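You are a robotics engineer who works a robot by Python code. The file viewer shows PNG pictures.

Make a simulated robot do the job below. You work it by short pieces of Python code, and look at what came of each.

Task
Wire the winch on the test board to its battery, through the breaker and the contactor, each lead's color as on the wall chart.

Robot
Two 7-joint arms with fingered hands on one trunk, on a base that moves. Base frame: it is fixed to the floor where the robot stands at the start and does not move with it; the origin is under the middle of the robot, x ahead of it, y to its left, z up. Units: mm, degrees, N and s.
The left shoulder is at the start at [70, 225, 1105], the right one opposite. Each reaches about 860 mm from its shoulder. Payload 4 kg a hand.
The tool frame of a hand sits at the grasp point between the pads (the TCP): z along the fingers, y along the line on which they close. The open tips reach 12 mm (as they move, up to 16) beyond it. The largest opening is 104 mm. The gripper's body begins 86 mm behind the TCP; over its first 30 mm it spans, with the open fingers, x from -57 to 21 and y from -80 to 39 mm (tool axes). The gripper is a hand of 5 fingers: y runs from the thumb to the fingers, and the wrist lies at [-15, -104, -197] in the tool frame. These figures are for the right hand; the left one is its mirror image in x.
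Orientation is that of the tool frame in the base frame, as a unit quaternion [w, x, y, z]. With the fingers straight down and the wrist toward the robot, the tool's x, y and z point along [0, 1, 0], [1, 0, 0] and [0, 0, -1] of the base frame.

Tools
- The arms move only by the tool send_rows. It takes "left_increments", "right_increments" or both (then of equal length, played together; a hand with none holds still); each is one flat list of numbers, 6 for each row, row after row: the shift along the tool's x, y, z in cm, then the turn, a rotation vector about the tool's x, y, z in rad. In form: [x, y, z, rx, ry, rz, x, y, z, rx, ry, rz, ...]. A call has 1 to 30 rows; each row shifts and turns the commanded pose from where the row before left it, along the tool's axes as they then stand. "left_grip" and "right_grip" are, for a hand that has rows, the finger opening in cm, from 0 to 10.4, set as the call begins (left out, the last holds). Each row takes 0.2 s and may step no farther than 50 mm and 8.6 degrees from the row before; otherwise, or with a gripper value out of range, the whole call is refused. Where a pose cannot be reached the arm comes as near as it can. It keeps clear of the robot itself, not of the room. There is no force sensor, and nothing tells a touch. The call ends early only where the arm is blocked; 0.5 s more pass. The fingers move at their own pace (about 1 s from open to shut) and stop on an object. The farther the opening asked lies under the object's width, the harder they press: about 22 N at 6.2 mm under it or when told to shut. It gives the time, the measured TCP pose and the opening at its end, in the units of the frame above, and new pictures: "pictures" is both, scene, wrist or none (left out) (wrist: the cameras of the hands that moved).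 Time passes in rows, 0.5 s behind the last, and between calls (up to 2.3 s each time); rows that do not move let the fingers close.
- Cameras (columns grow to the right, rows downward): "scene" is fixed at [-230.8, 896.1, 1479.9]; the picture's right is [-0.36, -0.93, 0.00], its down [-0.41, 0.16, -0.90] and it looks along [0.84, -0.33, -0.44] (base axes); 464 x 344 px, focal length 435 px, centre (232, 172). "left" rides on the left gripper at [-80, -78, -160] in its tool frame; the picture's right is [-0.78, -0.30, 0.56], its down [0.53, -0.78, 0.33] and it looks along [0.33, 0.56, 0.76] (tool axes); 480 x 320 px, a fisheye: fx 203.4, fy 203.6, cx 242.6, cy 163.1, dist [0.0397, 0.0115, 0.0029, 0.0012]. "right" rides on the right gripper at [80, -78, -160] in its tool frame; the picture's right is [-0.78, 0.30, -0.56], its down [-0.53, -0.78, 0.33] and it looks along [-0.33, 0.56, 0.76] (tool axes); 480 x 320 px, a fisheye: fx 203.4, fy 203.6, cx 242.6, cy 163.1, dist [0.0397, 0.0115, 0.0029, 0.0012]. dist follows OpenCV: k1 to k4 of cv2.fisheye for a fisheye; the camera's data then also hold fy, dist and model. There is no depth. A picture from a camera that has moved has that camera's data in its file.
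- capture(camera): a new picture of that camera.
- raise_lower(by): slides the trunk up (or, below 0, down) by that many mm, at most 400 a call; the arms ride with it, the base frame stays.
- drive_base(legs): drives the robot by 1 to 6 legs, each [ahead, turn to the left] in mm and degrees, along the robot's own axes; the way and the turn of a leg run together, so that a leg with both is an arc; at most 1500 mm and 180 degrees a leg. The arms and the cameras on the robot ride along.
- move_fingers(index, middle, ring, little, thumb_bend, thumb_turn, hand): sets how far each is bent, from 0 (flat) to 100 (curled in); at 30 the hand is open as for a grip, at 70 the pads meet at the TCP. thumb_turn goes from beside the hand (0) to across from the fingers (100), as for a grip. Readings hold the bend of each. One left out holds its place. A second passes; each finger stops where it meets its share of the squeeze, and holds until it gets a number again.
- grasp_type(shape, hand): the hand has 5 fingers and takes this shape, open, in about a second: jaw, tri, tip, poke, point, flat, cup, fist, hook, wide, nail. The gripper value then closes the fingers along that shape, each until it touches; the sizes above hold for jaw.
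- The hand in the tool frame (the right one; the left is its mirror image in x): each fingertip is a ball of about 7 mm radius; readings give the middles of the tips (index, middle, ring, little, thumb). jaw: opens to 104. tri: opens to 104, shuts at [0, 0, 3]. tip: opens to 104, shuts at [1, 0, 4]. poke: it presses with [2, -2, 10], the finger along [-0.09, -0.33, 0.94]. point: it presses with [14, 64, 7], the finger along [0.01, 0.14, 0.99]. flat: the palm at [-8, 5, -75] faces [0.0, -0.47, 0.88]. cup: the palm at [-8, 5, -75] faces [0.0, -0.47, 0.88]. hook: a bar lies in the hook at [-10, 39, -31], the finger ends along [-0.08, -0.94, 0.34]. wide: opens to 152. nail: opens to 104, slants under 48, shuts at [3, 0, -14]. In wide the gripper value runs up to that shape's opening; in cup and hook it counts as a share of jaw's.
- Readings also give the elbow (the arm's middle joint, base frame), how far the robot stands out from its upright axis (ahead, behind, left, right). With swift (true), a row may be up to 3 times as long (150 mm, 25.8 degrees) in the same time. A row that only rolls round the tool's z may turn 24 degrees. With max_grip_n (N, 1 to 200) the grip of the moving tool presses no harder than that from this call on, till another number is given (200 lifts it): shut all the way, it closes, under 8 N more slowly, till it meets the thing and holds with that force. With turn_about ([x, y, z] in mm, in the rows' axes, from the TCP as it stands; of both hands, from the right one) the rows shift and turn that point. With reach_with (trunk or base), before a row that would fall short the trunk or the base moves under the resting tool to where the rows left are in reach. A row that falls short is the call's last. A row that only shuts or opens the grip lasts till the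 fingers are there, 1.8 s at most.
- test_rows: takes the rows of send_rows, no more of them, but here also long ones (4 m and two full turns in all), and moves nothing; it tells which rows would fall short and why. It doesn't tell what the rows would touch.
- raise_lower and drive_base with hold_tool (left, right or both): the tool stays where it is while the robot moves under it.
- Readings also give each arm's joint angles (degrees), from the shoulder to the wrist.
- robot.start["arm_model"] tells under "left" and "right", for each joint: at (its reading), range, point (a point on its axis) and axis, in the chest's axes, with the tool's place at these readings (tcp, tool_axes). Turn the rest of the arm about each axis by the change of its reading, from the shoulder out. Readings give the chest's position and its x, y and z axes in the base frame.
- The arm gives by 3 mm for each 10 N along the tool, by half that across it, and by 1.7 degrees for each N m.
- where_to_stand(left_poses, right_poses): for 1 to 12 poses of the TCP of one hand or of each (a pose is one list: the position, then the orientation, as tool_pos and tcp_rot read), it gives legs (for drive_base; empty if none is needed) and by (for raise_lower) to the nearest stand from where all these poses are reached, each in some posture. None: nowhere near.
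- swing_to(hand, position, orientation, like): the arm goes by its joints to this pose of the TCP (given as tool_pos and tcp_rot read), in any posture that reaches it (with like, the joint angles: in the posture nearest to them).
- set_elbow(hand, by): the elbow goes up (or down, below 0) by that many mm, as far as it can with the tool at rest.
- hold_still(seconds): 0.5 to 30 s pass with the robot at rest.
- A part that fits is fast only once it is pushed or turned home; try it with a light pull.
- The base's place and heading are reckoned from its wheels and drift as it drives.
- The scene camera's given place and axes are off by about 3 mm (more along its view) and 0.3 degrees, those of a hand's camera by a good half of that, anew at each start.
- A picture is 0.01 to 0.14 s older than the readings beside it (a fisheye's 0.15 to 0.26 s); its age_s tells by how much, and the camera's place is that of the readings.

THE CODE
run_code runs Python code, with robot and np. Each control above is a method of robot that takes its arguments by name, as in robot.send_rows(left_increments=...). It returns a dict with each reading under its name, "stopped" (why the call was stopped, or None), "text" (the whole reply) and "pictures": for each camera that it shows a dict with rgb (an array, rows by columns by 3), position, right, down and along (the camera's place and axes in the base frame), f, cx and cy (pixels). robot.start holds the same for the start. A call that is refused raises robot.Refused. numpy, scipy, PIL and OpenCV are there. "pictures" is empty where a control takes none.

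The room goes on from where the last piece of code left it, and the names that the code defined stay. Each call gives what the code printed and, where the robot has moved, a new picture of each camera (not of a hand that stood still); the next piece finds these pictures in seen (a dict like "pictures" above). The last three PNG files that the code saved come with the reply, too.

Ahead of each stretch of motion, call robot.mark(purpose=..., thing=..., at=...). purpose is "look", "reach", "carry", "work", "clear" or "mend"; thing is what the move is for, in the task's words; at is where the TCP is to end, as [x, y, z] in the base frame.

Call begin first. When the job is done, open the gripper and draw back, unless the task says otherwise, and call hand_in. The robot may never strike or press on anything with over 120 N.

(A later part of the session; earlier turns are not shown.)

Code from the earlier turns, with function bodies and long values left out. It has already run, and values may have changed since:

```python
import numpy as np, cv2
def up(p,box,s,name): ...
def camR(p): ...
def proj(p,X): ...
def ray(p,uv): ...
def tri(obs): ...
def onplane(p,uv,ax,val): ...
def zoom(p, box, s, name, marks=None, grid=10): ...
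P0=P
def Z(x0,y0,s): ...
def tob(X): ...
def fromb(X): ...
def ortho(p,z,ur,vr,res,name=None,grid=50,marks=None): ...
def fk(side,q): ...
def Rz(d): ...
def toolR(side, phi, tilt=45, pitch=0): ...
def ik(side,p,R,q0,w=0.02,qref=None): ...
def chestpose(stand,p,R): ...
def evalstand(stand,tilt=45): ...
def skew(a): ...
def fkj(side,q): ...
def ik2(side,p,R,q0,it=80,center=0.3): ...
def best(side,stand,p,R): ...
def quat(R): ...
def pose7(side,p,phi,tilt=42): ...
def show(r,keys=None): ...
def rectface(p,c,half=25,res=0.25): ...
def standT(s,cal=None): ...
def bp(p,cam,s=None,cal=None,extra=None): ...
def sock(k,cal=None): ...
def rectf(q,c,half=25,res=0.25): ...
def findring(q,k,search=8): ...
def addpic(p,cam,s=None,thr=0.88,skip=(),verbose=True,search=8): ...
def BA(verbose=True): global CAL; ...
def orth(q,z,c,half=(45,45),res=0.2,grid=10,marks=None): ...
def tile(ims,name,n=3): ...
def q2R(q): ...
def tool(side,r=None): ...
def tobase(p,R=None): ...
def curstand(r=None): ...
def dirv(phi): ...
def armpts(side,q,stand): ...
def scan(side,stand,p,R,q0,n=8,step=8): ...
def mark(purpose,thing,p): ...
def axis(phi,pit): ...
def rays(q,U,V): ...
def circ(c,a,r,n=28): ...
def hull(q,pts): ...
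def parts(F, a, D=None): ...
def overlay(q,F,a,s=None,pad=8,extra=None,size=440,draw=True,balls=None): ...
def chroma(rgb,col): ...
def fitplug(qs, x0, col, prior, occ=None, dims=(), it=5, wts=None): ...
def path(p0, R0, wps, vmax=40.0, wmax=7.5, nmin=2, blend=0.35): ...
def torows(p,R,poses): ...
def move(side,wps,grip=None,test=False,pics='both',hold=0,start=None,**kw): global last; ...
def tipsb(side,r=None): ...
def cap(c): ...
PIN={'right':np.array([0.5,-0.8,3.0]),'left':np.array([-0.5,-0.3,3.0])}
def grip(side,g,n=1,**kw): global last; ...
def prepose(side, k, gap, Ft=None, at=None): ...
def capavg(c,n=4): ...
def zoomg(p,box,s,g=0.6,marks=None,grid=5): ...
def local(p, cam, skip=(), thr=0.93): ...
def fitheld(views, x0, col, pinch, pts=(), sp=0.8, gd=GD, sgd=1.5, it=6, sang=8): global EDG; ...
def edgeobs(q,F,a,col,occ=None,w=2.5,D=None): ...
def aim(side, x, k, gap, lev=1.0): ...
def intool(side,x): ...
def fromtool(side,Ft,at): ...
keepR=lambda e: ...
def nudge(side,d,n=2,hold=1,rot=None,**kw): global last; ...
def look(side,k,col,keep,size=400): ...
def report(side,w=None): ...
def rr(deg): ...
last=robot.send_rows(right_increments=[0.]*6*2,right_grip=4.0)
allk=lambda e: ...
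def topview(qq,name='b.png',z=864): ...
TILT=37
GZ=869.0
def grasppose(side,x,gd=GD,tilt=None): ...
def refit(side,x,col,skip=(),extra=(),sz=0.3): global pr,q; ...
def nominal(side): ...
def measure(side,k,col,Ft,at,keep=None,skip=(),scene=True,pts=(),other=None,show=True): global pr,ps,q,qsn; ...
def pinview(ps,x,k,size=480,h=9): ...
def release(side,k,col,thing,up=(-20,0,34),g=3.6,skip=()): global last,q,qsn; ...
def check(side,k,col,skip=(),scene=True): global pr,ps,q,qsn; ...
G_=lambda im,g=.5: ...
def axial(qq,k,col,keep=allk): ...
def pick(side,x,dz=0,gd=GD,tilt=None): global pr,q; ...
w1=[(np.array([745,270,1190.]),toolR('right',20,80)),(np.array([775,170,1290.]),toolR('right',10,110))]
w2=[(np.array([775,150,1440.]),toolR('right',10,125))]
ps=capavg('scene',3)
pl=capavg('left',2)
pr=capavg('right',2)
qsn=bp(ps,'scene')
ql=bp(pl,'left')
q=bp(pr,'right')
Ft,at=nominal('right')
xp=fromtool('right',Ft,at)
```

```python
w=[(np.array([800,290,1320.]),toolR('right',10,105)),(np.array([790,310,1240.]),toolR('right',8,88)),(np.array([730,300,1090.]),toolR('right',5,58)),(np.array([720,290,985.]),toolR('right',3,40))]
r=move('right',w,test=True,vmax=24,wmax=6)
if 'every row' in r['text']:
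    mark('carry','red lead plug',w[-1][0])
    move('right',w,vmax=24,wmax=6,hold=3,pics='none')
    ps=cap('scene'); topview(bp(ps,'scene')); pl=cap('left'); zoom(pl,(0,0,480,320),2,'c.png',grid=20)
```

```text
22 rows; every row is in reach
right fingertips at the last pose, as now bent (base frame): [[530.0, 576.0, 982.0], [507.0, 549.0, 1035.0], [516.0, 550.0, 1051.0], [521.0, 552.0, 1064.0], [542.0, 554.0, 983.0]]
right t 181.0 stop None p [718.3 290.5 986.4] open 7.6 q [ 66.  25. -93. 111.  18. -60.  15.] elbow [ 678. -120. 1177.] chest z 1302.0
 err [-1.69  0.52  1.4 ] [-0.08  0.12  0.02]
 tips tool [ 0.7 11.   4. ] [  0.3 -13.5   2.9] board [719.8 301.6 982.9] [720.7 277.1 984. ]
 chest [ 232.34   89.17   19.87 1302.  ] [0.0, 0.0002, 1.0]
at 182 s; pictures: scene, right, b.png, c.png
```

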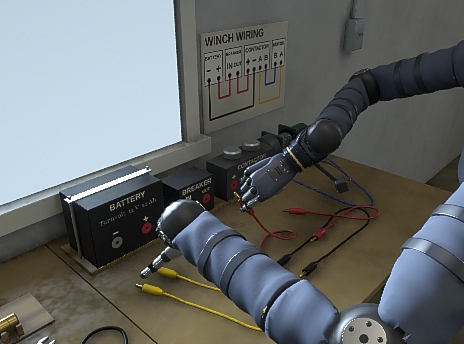

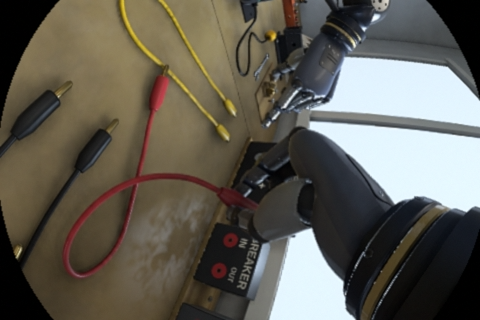

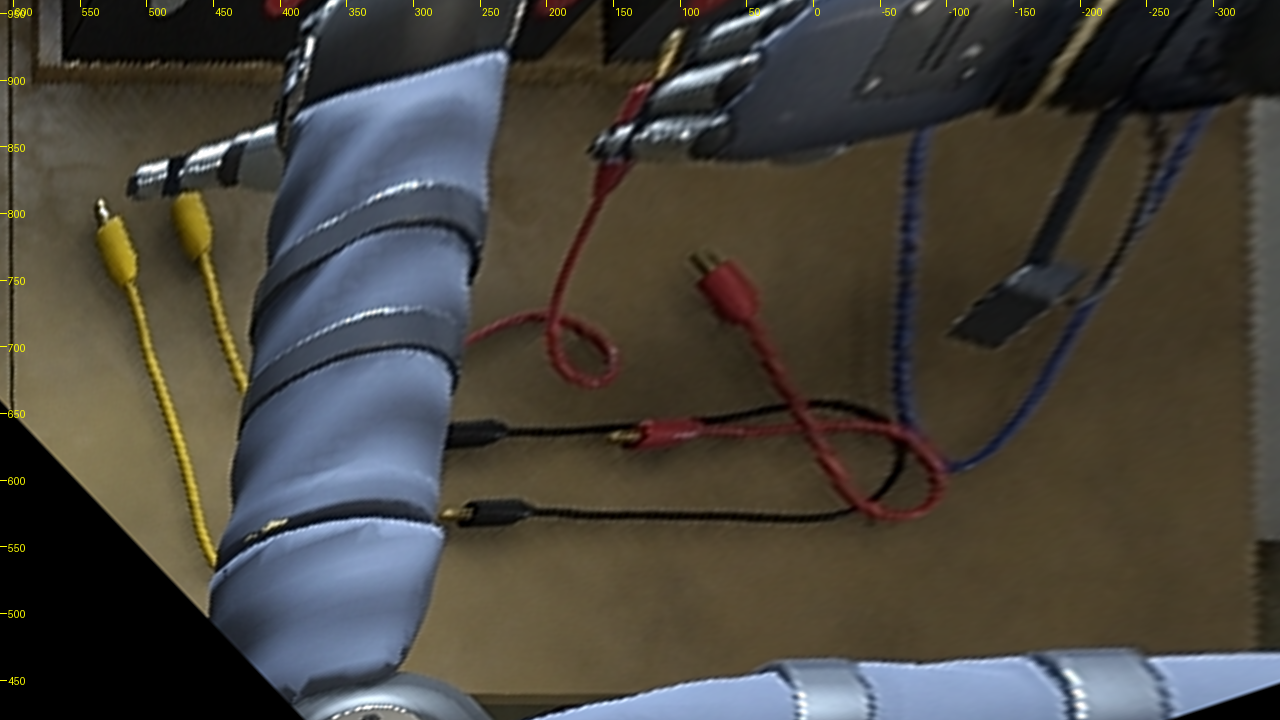

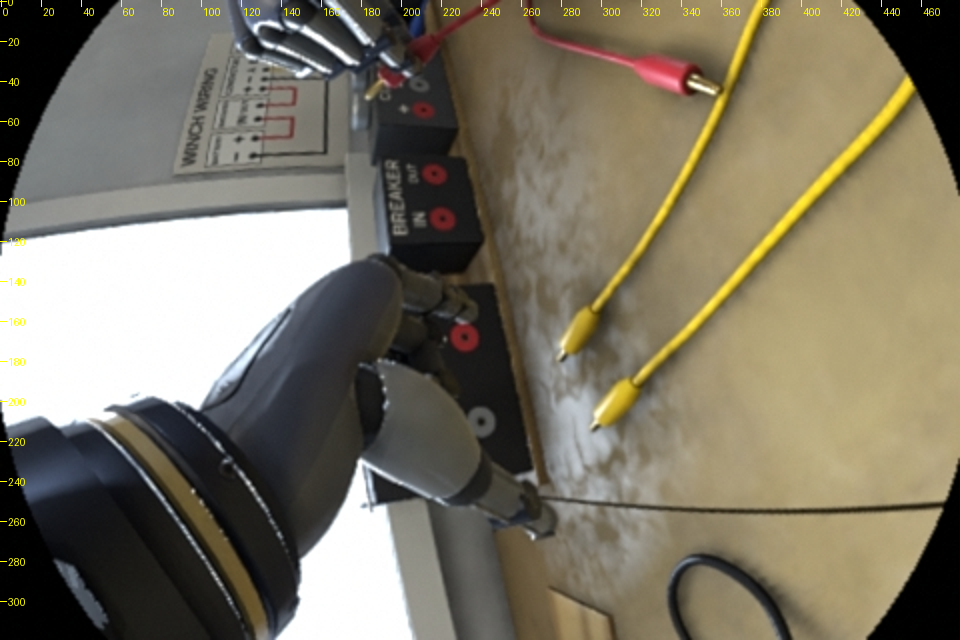

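```python
Rg=toolR('right',0,TILT); pg=np.array([812,303,GZ-0.5])-Rg@PIN['right']
mark('mend','red lead plug, pivoted in the pinch',pg)
move('right',[(pg+[-12,0,35],Rg),(pg,Rg)],vmax=22,hold=1,pics='none')
pr=capavg('right',2); q=bp(pr,'right'); pl=capavg('left',2); ql=bp(pl,'left')
Ft,at=nominal('right'); xp=fromtool('right',Ft,at); pinch=xp[:3]-22.5*axis(*xp[3:])
x=fitheld([(q,keepR,1)],xp,'red',pinch,sp=1.5,gd=22.5,sgd=2,sang=12,it=10)
tile([overlay(k,x[:3],axis(*x[3:]),size=500,pad=10) for k in(q,ql)],'a.png',2)
```

```text
right t 184.4 stop None p [813.  305.9 873.5] open 7.5 q [ 60.  19. -94.  79.  17. -36.  12.] elbow [ 662.  -93. 1140.] chest z 1302.8
 err [2.42 2.31 2.3 ] [ 0.45 -0.53  0.26]
 tips tool [1.1 9.2 3.2] [ -2.8 -11.8   2.2] board [814.  315.1 870.4] [816.6 294.1 873.4]
 chest [ 231.98   89.12   19.88 1302.8 ] [-0.0003, 0.0001, 1.0]
F [837.  303.1 873.5] yaw,pitch [ 7.9 11.4] tip [856.4 305.8 877.5] +- [1.5 0.9 1.1] gd 22.6 off [ 0.6 -4.1 -0. ] bias [0.1] n [51] res [0.33]
at 185 s; pictures: scene, right, a.png
```

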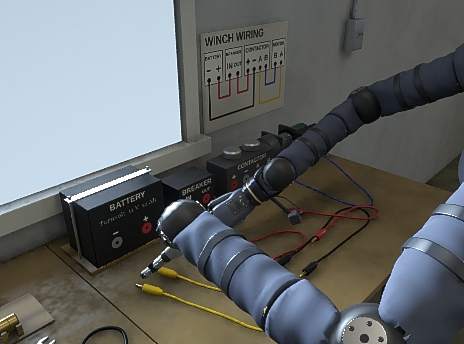

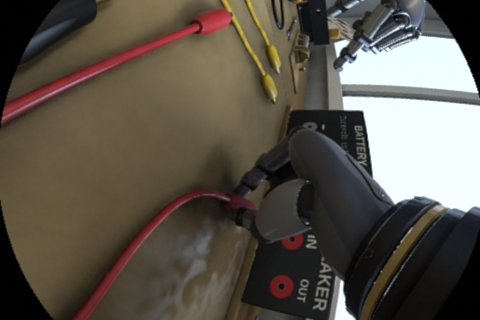

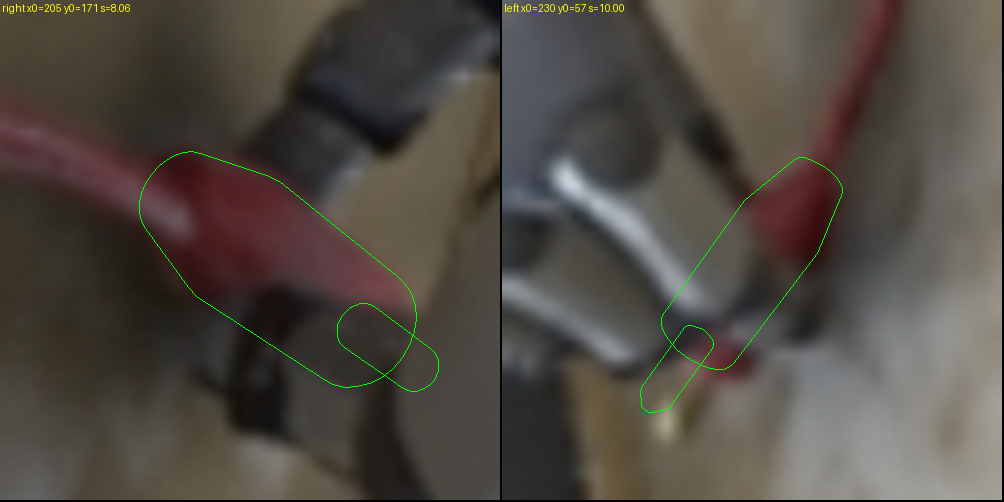

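```python
pp,Rp=prepose('right','in',16,Ft,at); p,R=tool('right'); pp=pp+[0,-2,0]
mark('carry','red lead plug',pp)
move('right',[(p+[5,0,20],R),(pp+[-6,0,0],Rp),(pp,Rp)],vmax=15,hold=3,pics='none')
pr=capavg('right',2); pl=capavg('left',2); ps=capavg('scene',3)
addpic(pr,'right',thr=0.96,skip=('in','cB','mB')); addpic(pl,'left',thr=0.96,skip=('cB','mB'))
q=local(pr,'right',skip=('in','cB','mB')); ql=local(pl,'left',skip=('cB','mB')); qsn=bp(ps,'scene')
xp=fromtool('right',Ft,at)
tile([overlay(k,xp[:3],axis(*xp[3:]),size=440,pad=10,draw=d,extra=[sock('in')]) for d in (True,False) for k in(q,ql,qsn)],'a.png',3)
```

```text
right t 186.9 stop None p [844.5 302.  913.5] open 7.2 q [ 67.  20. -95.  79.  29. -37.   8.] elbow [ 680.  -87. 1177.] chest z 1302.3
 err [ 0.25 -0.91 -4.16] [-0.38  0.58 -0.19]
 tips tool [1.1 9.2 3.2] [  5.6 -11.2   2. ] board [845.8 311.1 910.2] [840.7 290.9 908.7]
 chest [ 231.7    87.81   19.87 1302.3 ] [0.0001, 0.0001, 1.0]
right bat-(-1.8,1.3;0.99) out(-1.3,1.0;1.00)
left in(0.2,-0.7;0.99) c-(-0.4,-0.7;0.98) cA(-0.1,-0.4;0.97)
right ['bat-', 'out'] shift [-0.04  1.1  -0.79] [-0.05  0.06  0.03] rms 0.01
left ['in', 'c-', 'cA'] shift [ 0.32 -0.52  0.4 ] [ 0.02  0.03 -0.04] rms 0.03
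at 188 s; pictures: scene, right, a.png
```

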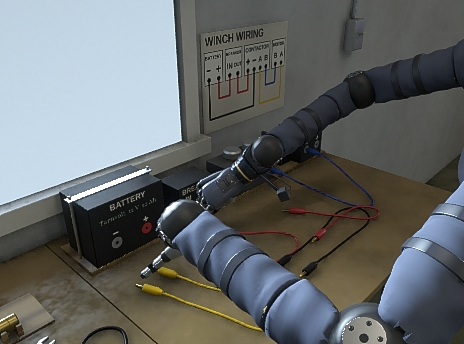

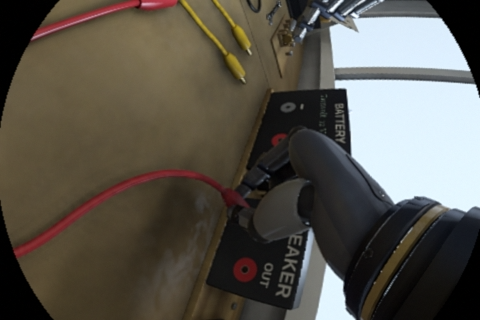

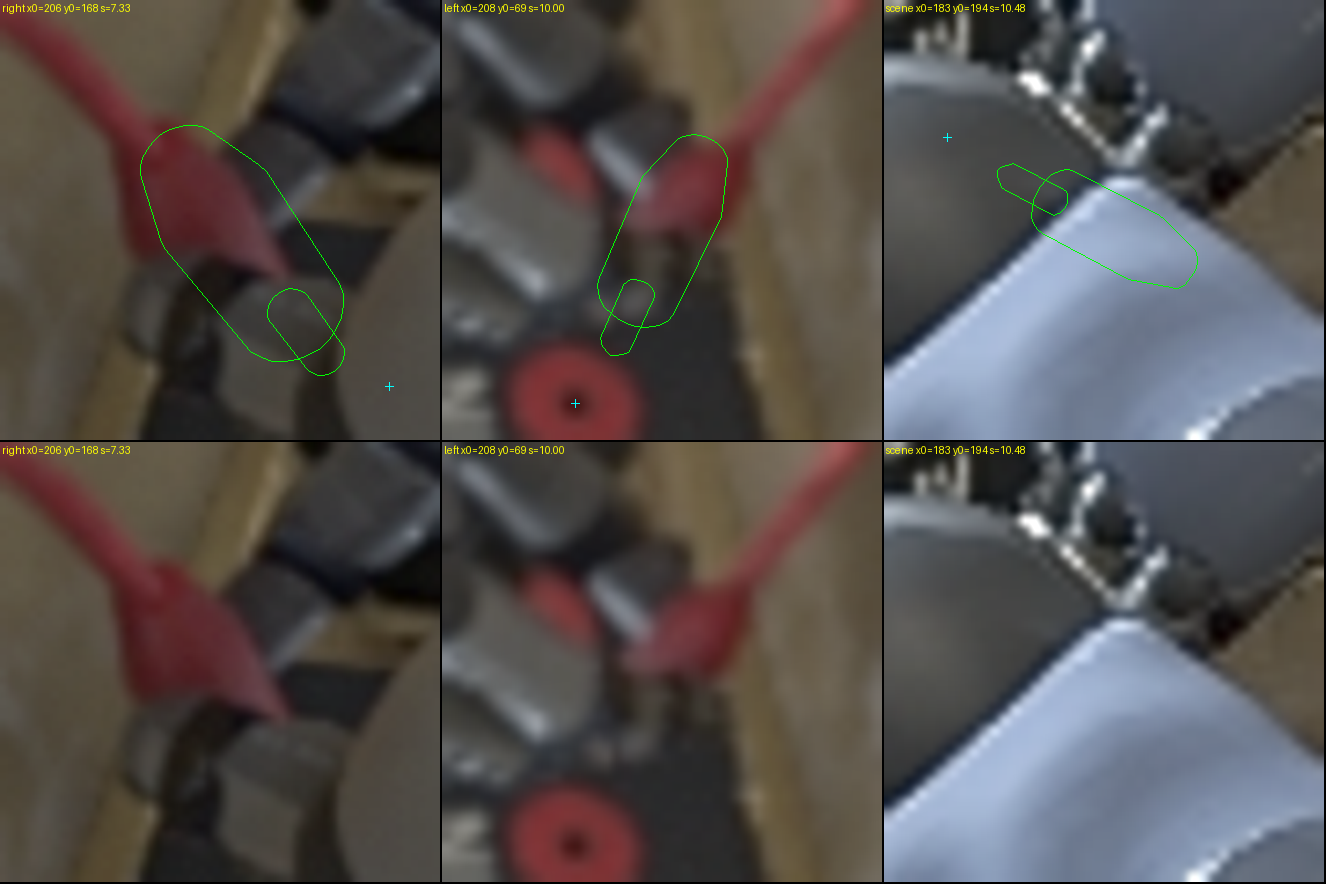

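```python
pr=capavg('right',3); pl=capavg('left',3)
q=local(pr,'right',skip=('in','cB','mB')); ql=local(pl,'left',skip=('cB','mB'))
sh=q['position']-bp(pr,'right')['position']; pinch=tipsb('right').mean(0)+sh+[0,-1.2,-1.7]; print(pinch)
keepR2=lambda e:(e[:,1]<200+np.clip((e[:,0]-238)*0.5,0,4))&~((e[:,0]>228)&(e[:,0]<241)&(e[:,1]>197))
kl=lambda e:(e[:,0]>233.5)&(e[:,1]<90.5)
for x00 in([-8,0],[0,0],[-5,8]):
    x=fitheld([(q,keepR2,1),(ql,kl,0.7)],np.r_[pinch+22.5*axis(*x00),x00],'red',pinch,sp=2,gd=22.5,sgd=2.5,sang=15,it=10)
tile([overlay(k,x[:3],axis(*x[3:]),size=640,pad=8,draw=d,extra=[sock('in')],balls=tipsb('right')+sh) for d in (True,False) for k in(q,ql)],'a.png',2)
```

```text
right ['bat-', 'out'] shift [ 0.09  1.27 -0.88] [-0.05  0.06  0.04] rms 0.01
left ['in', 'c-', 'cA'] shift [ 0.41 -0.89  0.46] [ 0.03  0.03 -0.06] rms 0.05
[843.3139065  301.10293145 906.87959664]
F [869.4 298.7 909.3] yaw,pitch [4.2 4.3] tip [889.3 300.1 910.8] +- [1.1 1.5 2.3] gd 25.9 off [ 0.3 -4.3  0.5] bias [-0.11  0.04] n [46, 11] res [0.26, 0.4]
F [869.4 298.6 909.4] yaw,pitch [4.1 4.4] tip [889.3 300.1 911. ] +- [1.1 1.5 2.3] gd 26.0 off [ 0.3 -4.3  0.5] bias [-0.11  0.05] n [46, 12] res [0.26, 0.41]
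F [869.5 298.7 909.4] yaw,pitch [4.1 4.4] tip [889.4 300.1 910.9] +- [1.1 1.6 2.3] gd 26.0 off [ 0.3 -4.3  0.5] bias [-0.11  0.04] n [46, 11] res [0.26, 0.39]
at 190 s; pictures: a.png
```

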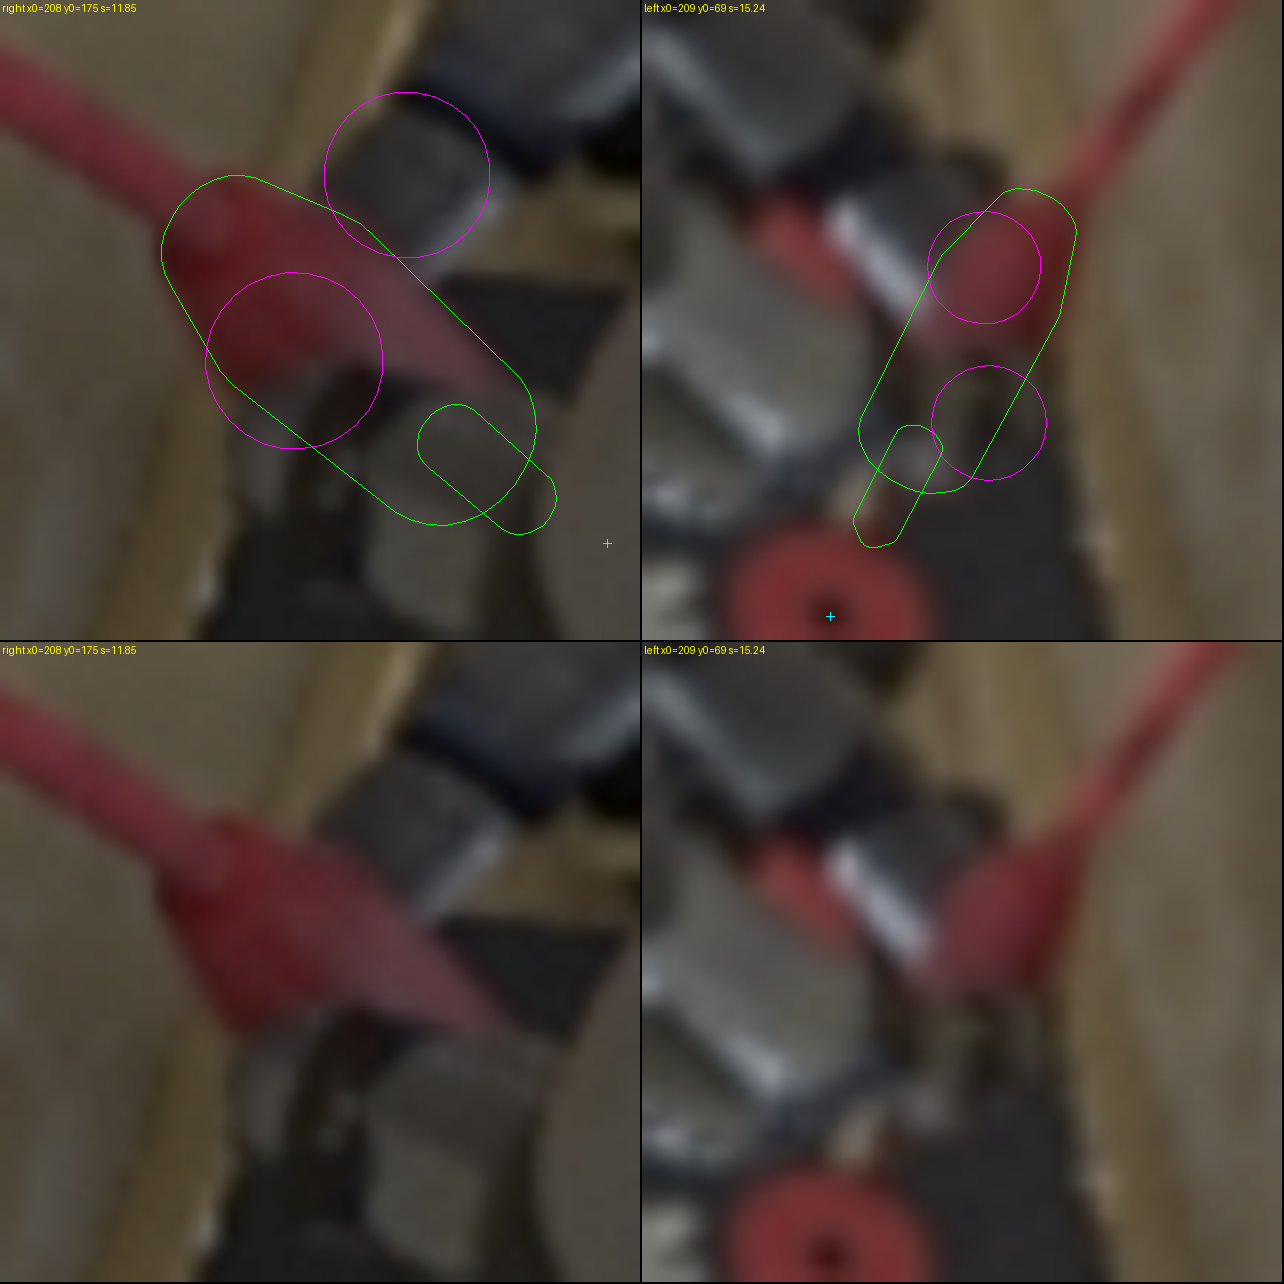

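```python
ims=[];ser=[]
for i in range(24):
    pc=cap('right'); ser.append(pc)
    if i%2==0: ims.append(zoomg(pc,(208,172,262,226),6,grid=0))
tile(ims,'a.png',4)
```

```text
at 195 s; pictures: a.png
```

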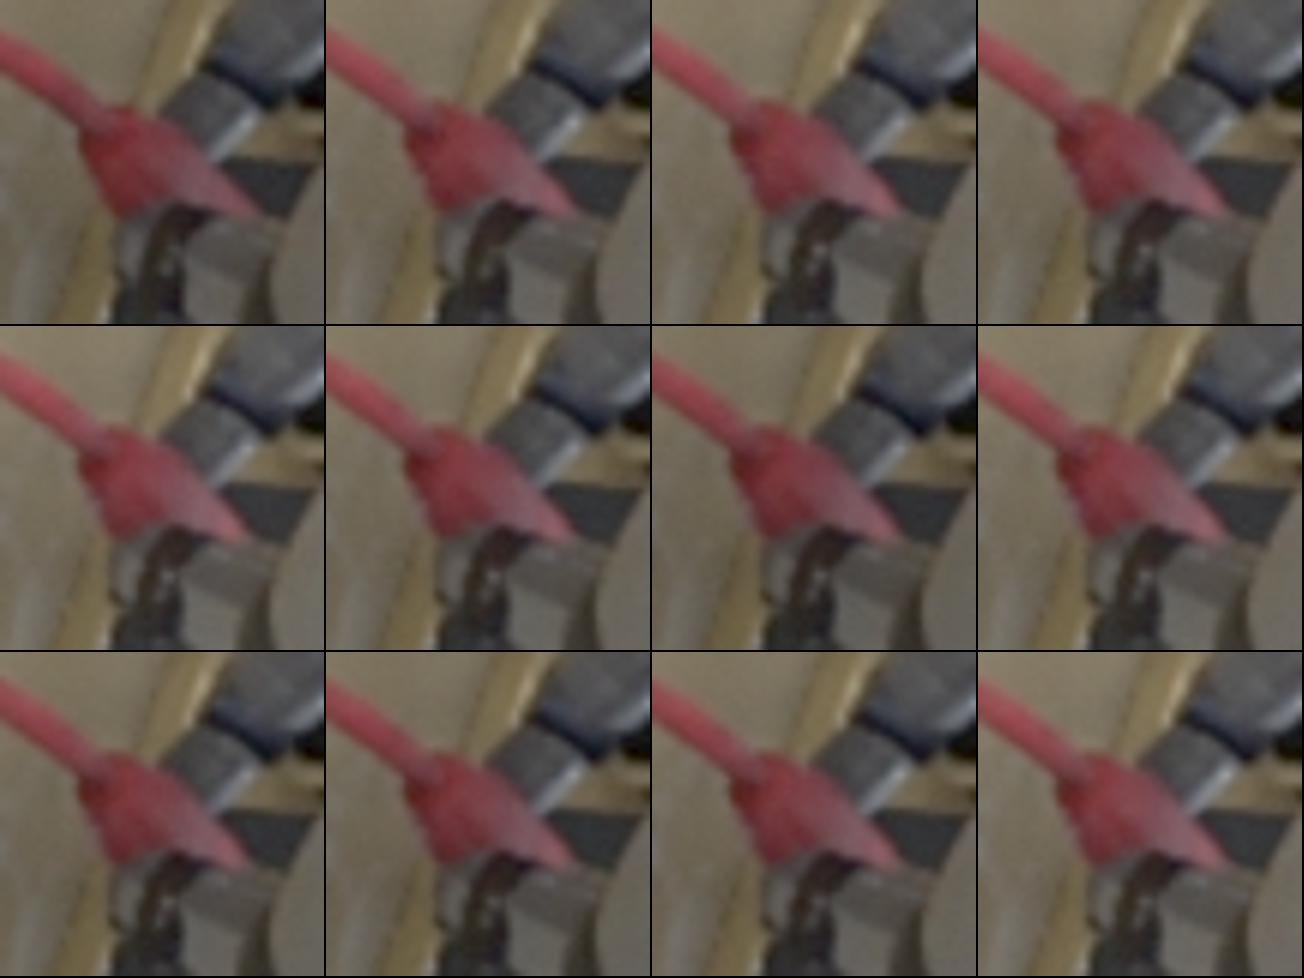

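```python
pr=capavg('right',3); pl=capavg('left',6)
q=local(pr,'right',skip=('in','cB','mB')); ql=local(pl,'left',skip=('cB','mB'))
x=fitheld([(q,keepR2,1),(ql,kl,0.7)],x,'red',pinch+[0,-2,0],sp=2,gd=24,sgd=2.5,sang=15,it=10)
tile([overlay(q,x[:3],axis(*x[3:]),size=640,pad=8,extra=[sock('in')]),overlay(ql,x[:3],axis(*x[3:]),size=640,pad=8,extra=[sock('in')]),zoomg(pr,(215,175,260,220),14),zoomg(pl,(210,72,250,112),16,g=0.5,grid=2)],'a.png',2)
```

```text
right ['bat-', 'out'] shift [ 0.07  1.28 -0.85] [-0.05  0.06  0.03] rms 0.01
left ['in', 'c-', 'cA'] shift [ 0.34 -0.69  0.46] [ 0.02  0.03 -0.05] rms 0.04
F [868.  298.2 909. ] yaw,pitch [2.3 4.4] tip [887.9 299.  910.6] +- [1.  1.6 2.2] gd 24.7 off [ 0.1 -1.9  0.2] bias [-0.19 -0.01] n [50, 11] res [0.36, 0.18]
at 198 s; pictures: a.png
```

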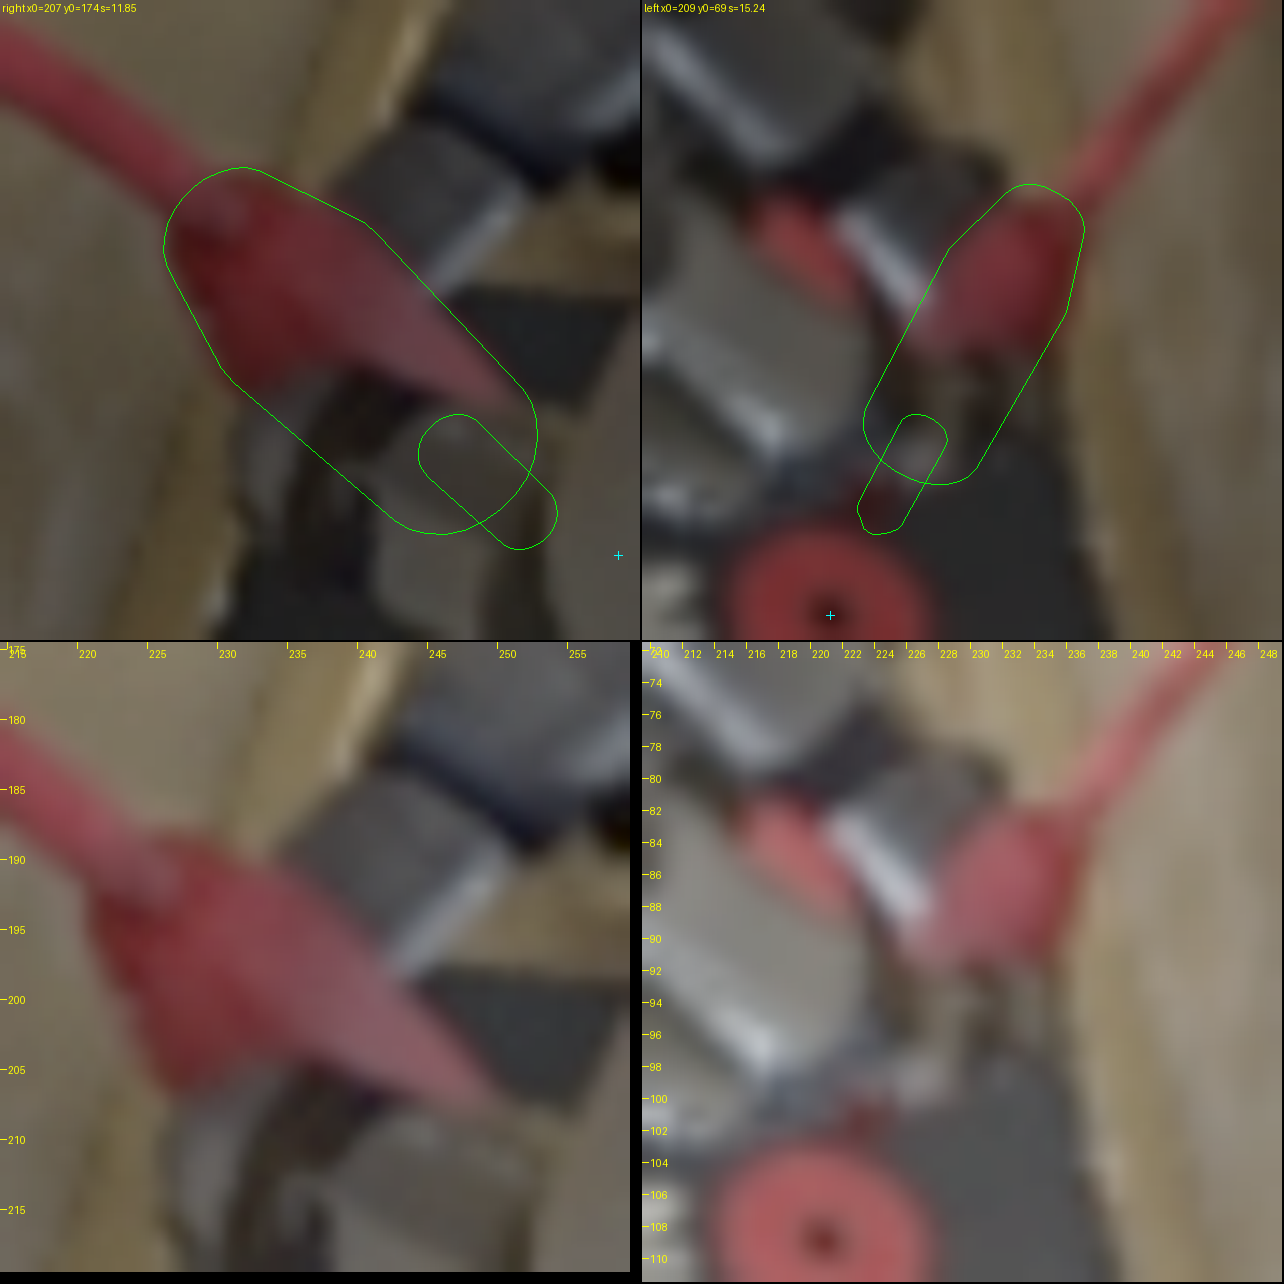

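```python
xin=x.copy(); Ft,at=intool('right',x)
y2=fitplug([ql,bp(P0['scene'],'scene')],[789,531,867.2,19,0],'yellow',[6,6,1,8,2],it=7)
y1=fitplug([ql,bp(P0['scene'],'scene')],[811,477,867.2,19,0],'yellow',[6,6,1,8,2],it=7)
tile([overlay(k,y[:3],axis(*y[3:]),size=330) for y in(y1,y2) for k in(ql,bp(P0['scene'],'scene'))],'b.png',4)
PIN['left']=np.array([-0.5,-0.6,3.0])
pg,Rg=grasppose('left',y2); mark('reach','yellow lead plug',pg)
move('left',[(pg+[0,0,28],Rg)],grip=3.2,vmax=18,nmin=5,hold=1,pics='none')
x=measure('right','in','red',Ft,at,keep=keepR2,skip=('cB','mB'),show=False)
tile(pinview(ps,x,'in',440)+[overlay(q,x[:3],axis(*x[3:]),size=440,pad=6,draw=d) for d in(True,False)],'a.png',3)
```

```text
fit [785.54 530.68 867.02  18.64  -3.58  -0.06  -0.13] n [62, 62] rms [0.09, 0.05]
fit [804.32 474.2  867.76  15.17  -5.11  -0.26  -0.12] n [73, 56] rms [0.12, 0.07]
left t 200.0 stop None p [763.9 521.6 898.8] open 28.9 q [  38.   38.  -42.   72.   87.  -47. -101.] elbow [ 319.  566. 1100.] chest z 1302.3
 err [-0.65 -1.3  -0.9 ] [-0.25 -0.3  -0.01]
 tips tool [ 0.  22.7  4. ] [  0.4 -24.    3.2] board [773.4 500.9 895.7] [758.3 545.1 896.4]
 chest [ 231.75   87.91   19.87 1302.3 ] [0.0001, 0.0002, 1.0]
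right ['bat-', 'out'] shift [ 0.02  1.27 -0.87] [-0.06  0.06  0.03] rms 0.01
numpy/_core/fromnumeric.py:3860: RuntimeWarning: Mean of empty slice.
  return _methods._mean(a, axis=axis, dtype=dtype,
numpy/_core/_methods.py:144: RuntimeWarning: invalid value encountered in scalar divide
  ret = ret.dtype.type(ret / rcount)
F [869.6 300.1 906.8] yaw,pitch [5.9 0.7] tip [889.5 302.2 907.1] +- [1.7 1.5 2.2] gd 24.1 off [ 0.1 -0.9  0.3] bias [-0.03  0.  ] n [46, 0] res [0.2, nan]
tip - socket [-14.5  -0.9  -6.2]
at 200 s; pictures: scene, left, b.png, a.png
```

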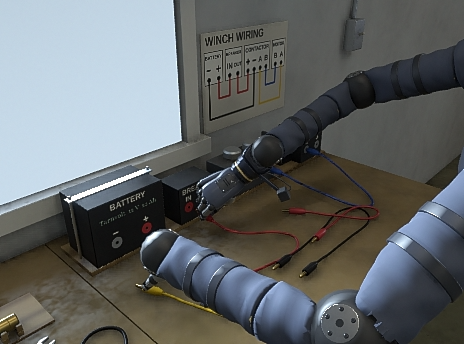

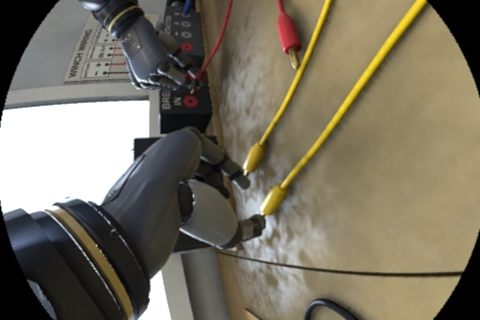

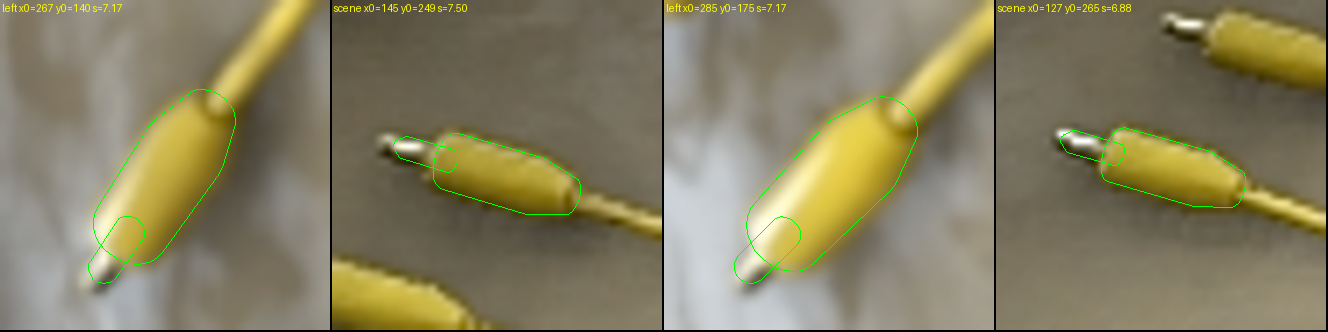

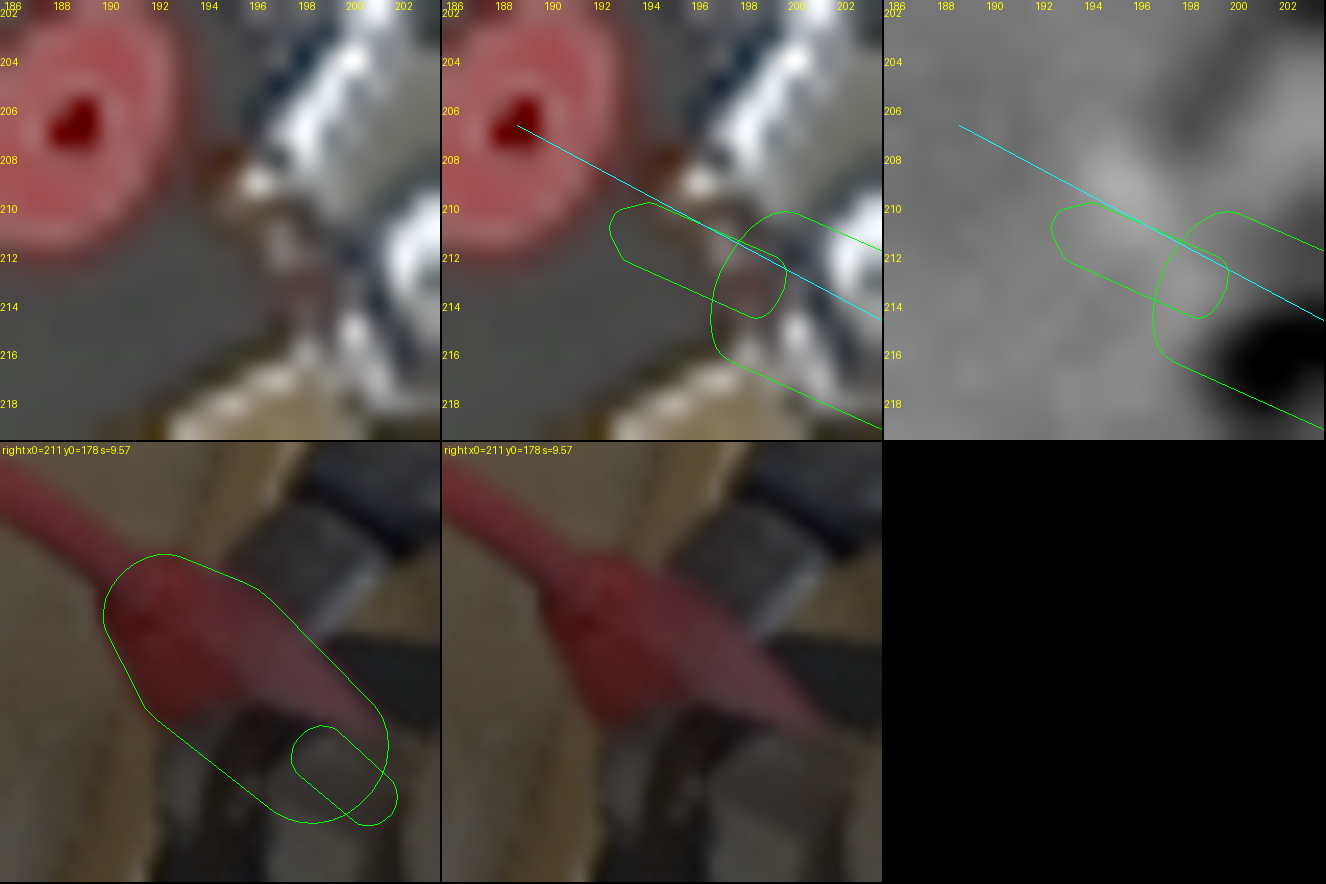

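```python
pl=capavg('left',5); ql=local(pl,'left',skip=('cB','mB')); qsn=bp(ps,'scene')
x=fitheld([(q,keepR2,1)],xin,'red',pinch+[0,-2,0],sp=2,gd=24,sgd=2.5,sang=15,it=10,pts=[(qsn,20,(193.9,208.2),0.3)])
print(x[:3]+20*axis(*x[3:])-sock('in'))
tile([overlay(k,x[:3],axis(*x[3:]),size=440,pad=8,draw=d,extra=[sock('in')]) for d in (True,False) for k in(q,ql,qsn)],'a.png',3)
```

```text
left ['in', 'c+', 'c-', 'cA'] shift [ 0.34 -0.26  0.33] [0.02 0.04 0.03] rms 0.06
F [869.2 297.6 910.5] yaw,pitch [2.3 5.6] tip [889.1 298.4 912.4] +- [0.9 0.6 0.7] gd 26.1 off [ 0.  -2.6  1.1] bias [-0.01] n [46] res [0.26, 0.27]
[-14.87203763  -4.67816663  -0.83745462]
at 200 s; pictures: a.png
```

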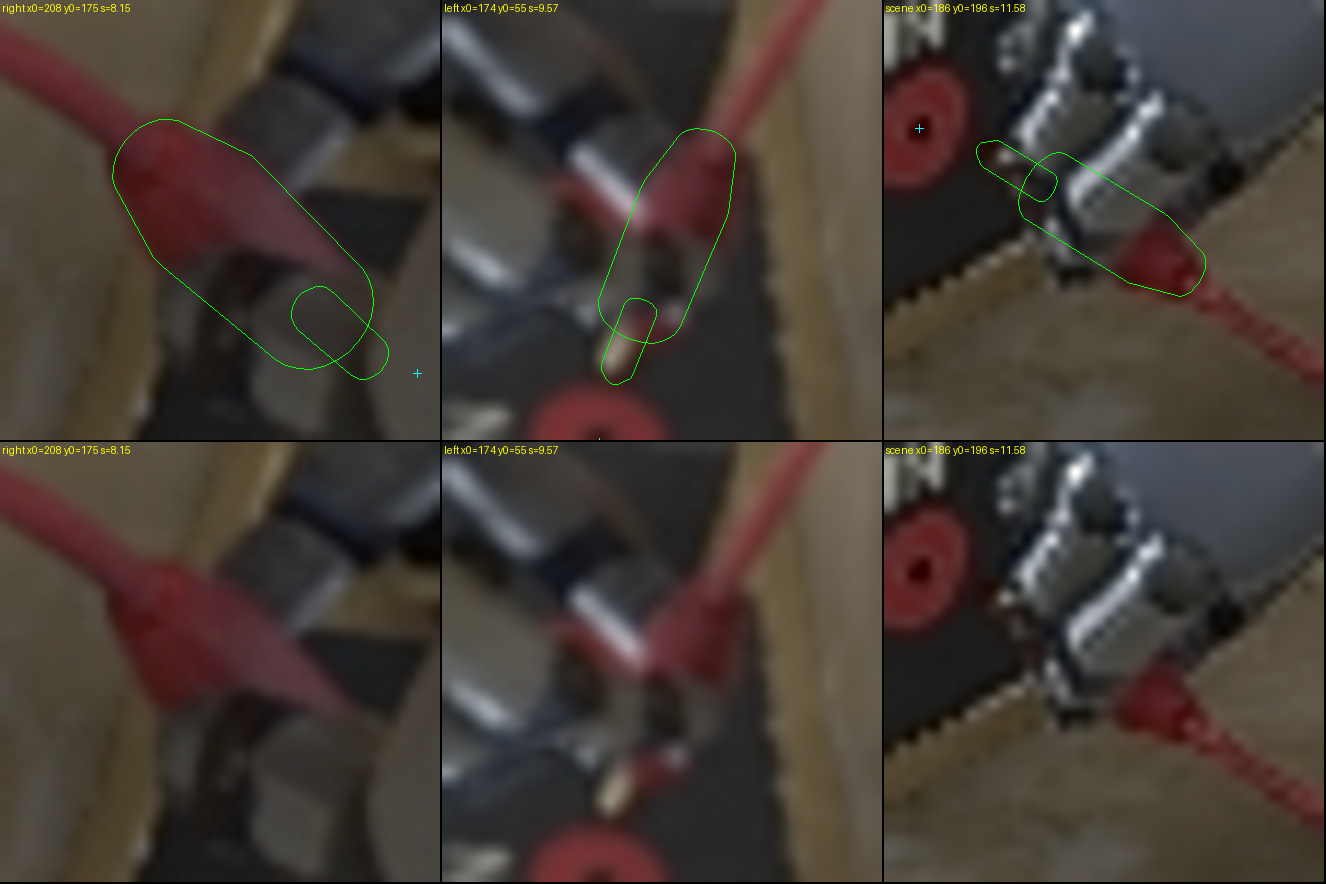

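```python
Ft,at=intool('right',x)
w=[aim('right',x,'in',3.5,lev=0.9)]; mark('carry','red lead plug',w[0][0])
move('right',w,vmax=6,wmax=2,pics='none',hold=2)
def remeasure(side,k,col,keep,skip=(),other=None,pts=(),sang=3):
    global q,qsn,ql,ps,pr,pl
    pr=capavg(side,3); q=local(pr,side,skip=tuple(skip)+(k,)); sh=q['position']-bp(pr,side)['position']
    ps=capavg('scene',4); qsn=bp(ps,'scene'); qs=[q,qsn]
    if other: pl=capavg(other,4); ql=local(pl,other,skip=tuple(skip)+(k,)); qs.append(ql)
    xp=fromtool(side,Ft,at); xp[:3]+=sh-SH; print('predicted tip',(xp[:3]+20*axis(*xp[3:])-sock(k)).round(1))
    x=fitheld([(q,keep,1)],xp,col,xp[:3]-23*axis(*xp[3:]),sp=.7,gd=23,sgd=.7,sang=sang,it=8,pts=pts)
    print('fitted tip',(x[:3]+20*axis(*x[3:])-sock(k)).round(1))
    line=[sock(k)-[d,0,0] for d in(0,10,20)]
    tile([overlay(kk,x[:3],axis(*x[3:]),size=440,pad=7,draw=d,extra=line) for d in (True,False) for kk in qs],'a.png',len(qs))
    tile(pinview(ps,x,k,440),'b.png',3)
    return x
SH=q['position']-bp(pr,'right')['position']
```

```text
right t 201.7 stop None p [854.8 308.1 918.5] open 7.7 q [ 70.  18. -96.  73.  41. -36.   3.] elbow [ 685.  -75. 1192.] chest z 1302.3
 err [-1.52 -0.17  0.49] [-0.08 -0.07 -0.12]
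 tips tool [1.1 9.2 3.2] [  0.1 -11.6   2.7] board [856.1 317.2 915.1] [855.2 296.5 916.3]
 chest [ 231.84   87.86   19.87 1302.3 ] [0.0001, 0.0002, 1.0]
at 202 s; pictures: scene, right
```

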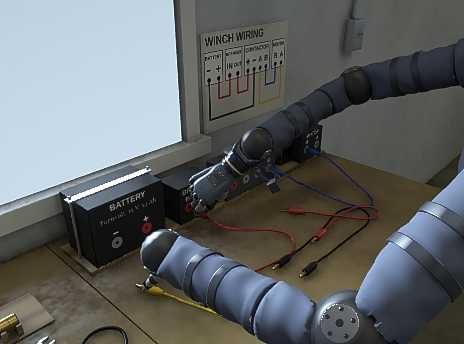

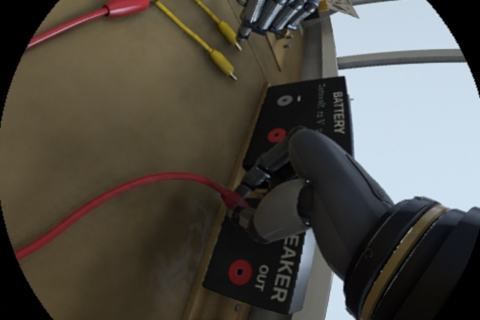

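```python
x=remeasure('right','in','red',keepR2,skip=('cB','mB'),other='left')
```

```text
right ['bat-', 'bat+', 'out'] shift [0.   0.3  0.37] [-0.01 -0.02  0.01] rms 0.04
left ['c+', 'c-', 'cA'] shift [0.28 0.24 0.13] [0.04 0.01 0.01] rms 0.02
predicted tip [-5.  -1.2  1.8]
F [878.8 302.7 914.8] yaw,pitch [0.3 0.7] tip [898.8 302.8 915.1] +- [0.6 1.2 1.6] gd 22.9 off [-0.   0.8  0. ] bias [-0.17] n [46] res [0.31]
fitted tip [-5.2 -0.3  1.9]
at 202 s; pictures: a.png, b.png
```

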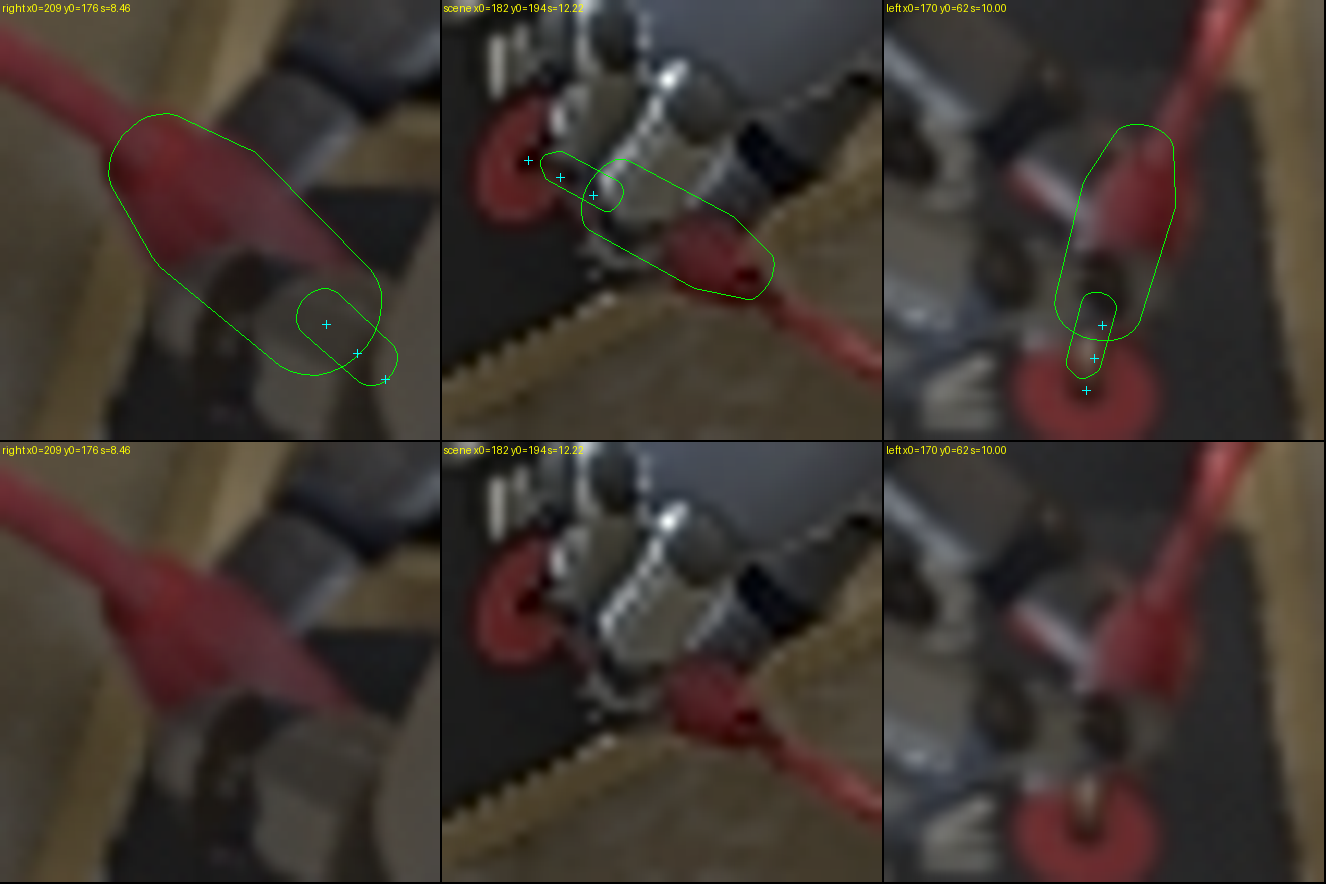

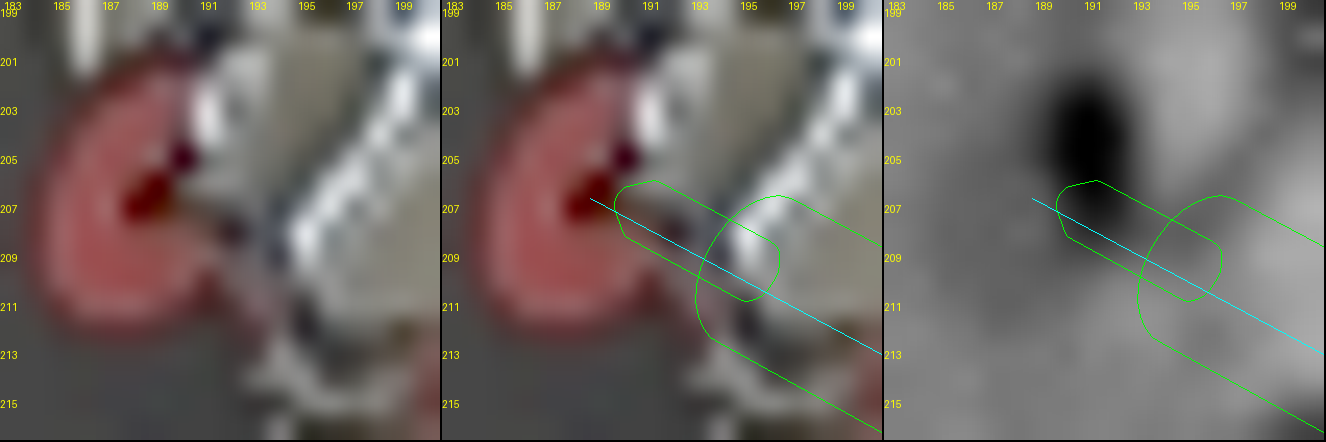

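```python
def push(side,k,gap,dv,dz,thing,over=9):
    global last
    p0,R=tool(side); mark('work',thing,p0+[gap+13,0,0])
    pts=[[min(gap-1,2.5),dv,dz],[gap+2,dv,dz],[gap+6,dv,dz],[gap+10,dv,dz-.3],[gap+14,dv,dz-.8],[gap+13+over*.6,dv,dz-1.8],[gap+13+over,dv,dz-2.6]]
    rows=torows(p0,R,[(p0+np.array(d),R) for d in pts+pts[-1:]])
    last=robot.send_rows(**{side+'_increments':rows}); report(side); print('TCP depth',round(tool(side)[0][0]-p0[0]-gap,1))
push('right','in',5,0.3,-0.7,'red lead plug into breaker IN',over=10)
x=look('right','in','red',keepR2)
pl=capavg('left',2); ql=bp(pl,'left'); tile([overlay(ql,sock('in')-[7,0,0],axis(0,0),size=440,draw=d) for d in(True,False)],'b.png',2)
```

```text
right t 203.4 stop None p [871.3 311.1 919. ] open 8.3 q [ 71.  16. -96.  67.  48. -32.  -3.] elbow [ 687.  -62. 1195.] chest z 1303.0
 tips tool [1.1 8.1 3. ] [  2.9 -13.6   2.8] board [872.3 319.1 915.7] [869.2 297.5 915.3]
 chest [ 228.38   86.61   19.89 1303.  ] [-0.0033, -0.002, 1.0]
TCP depth 11.5
right ['bat-', 'bat+', 'out'] shift [-0.75  0.96 -0.28] [-0.1  -0.02 -0.04] rms 0.01
F [892.1 305.3 913.3] yaw,pitch [ 1.2 -1. ] tip [912.1 305.7 913. ] +- [1.5 1.  1.3] gd 12.1 off [-0.   2.   0.3] bias [-0.03] n [48] res [0.28]
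at 203 s; pictures: scene, right, left, a.png, b.png
```

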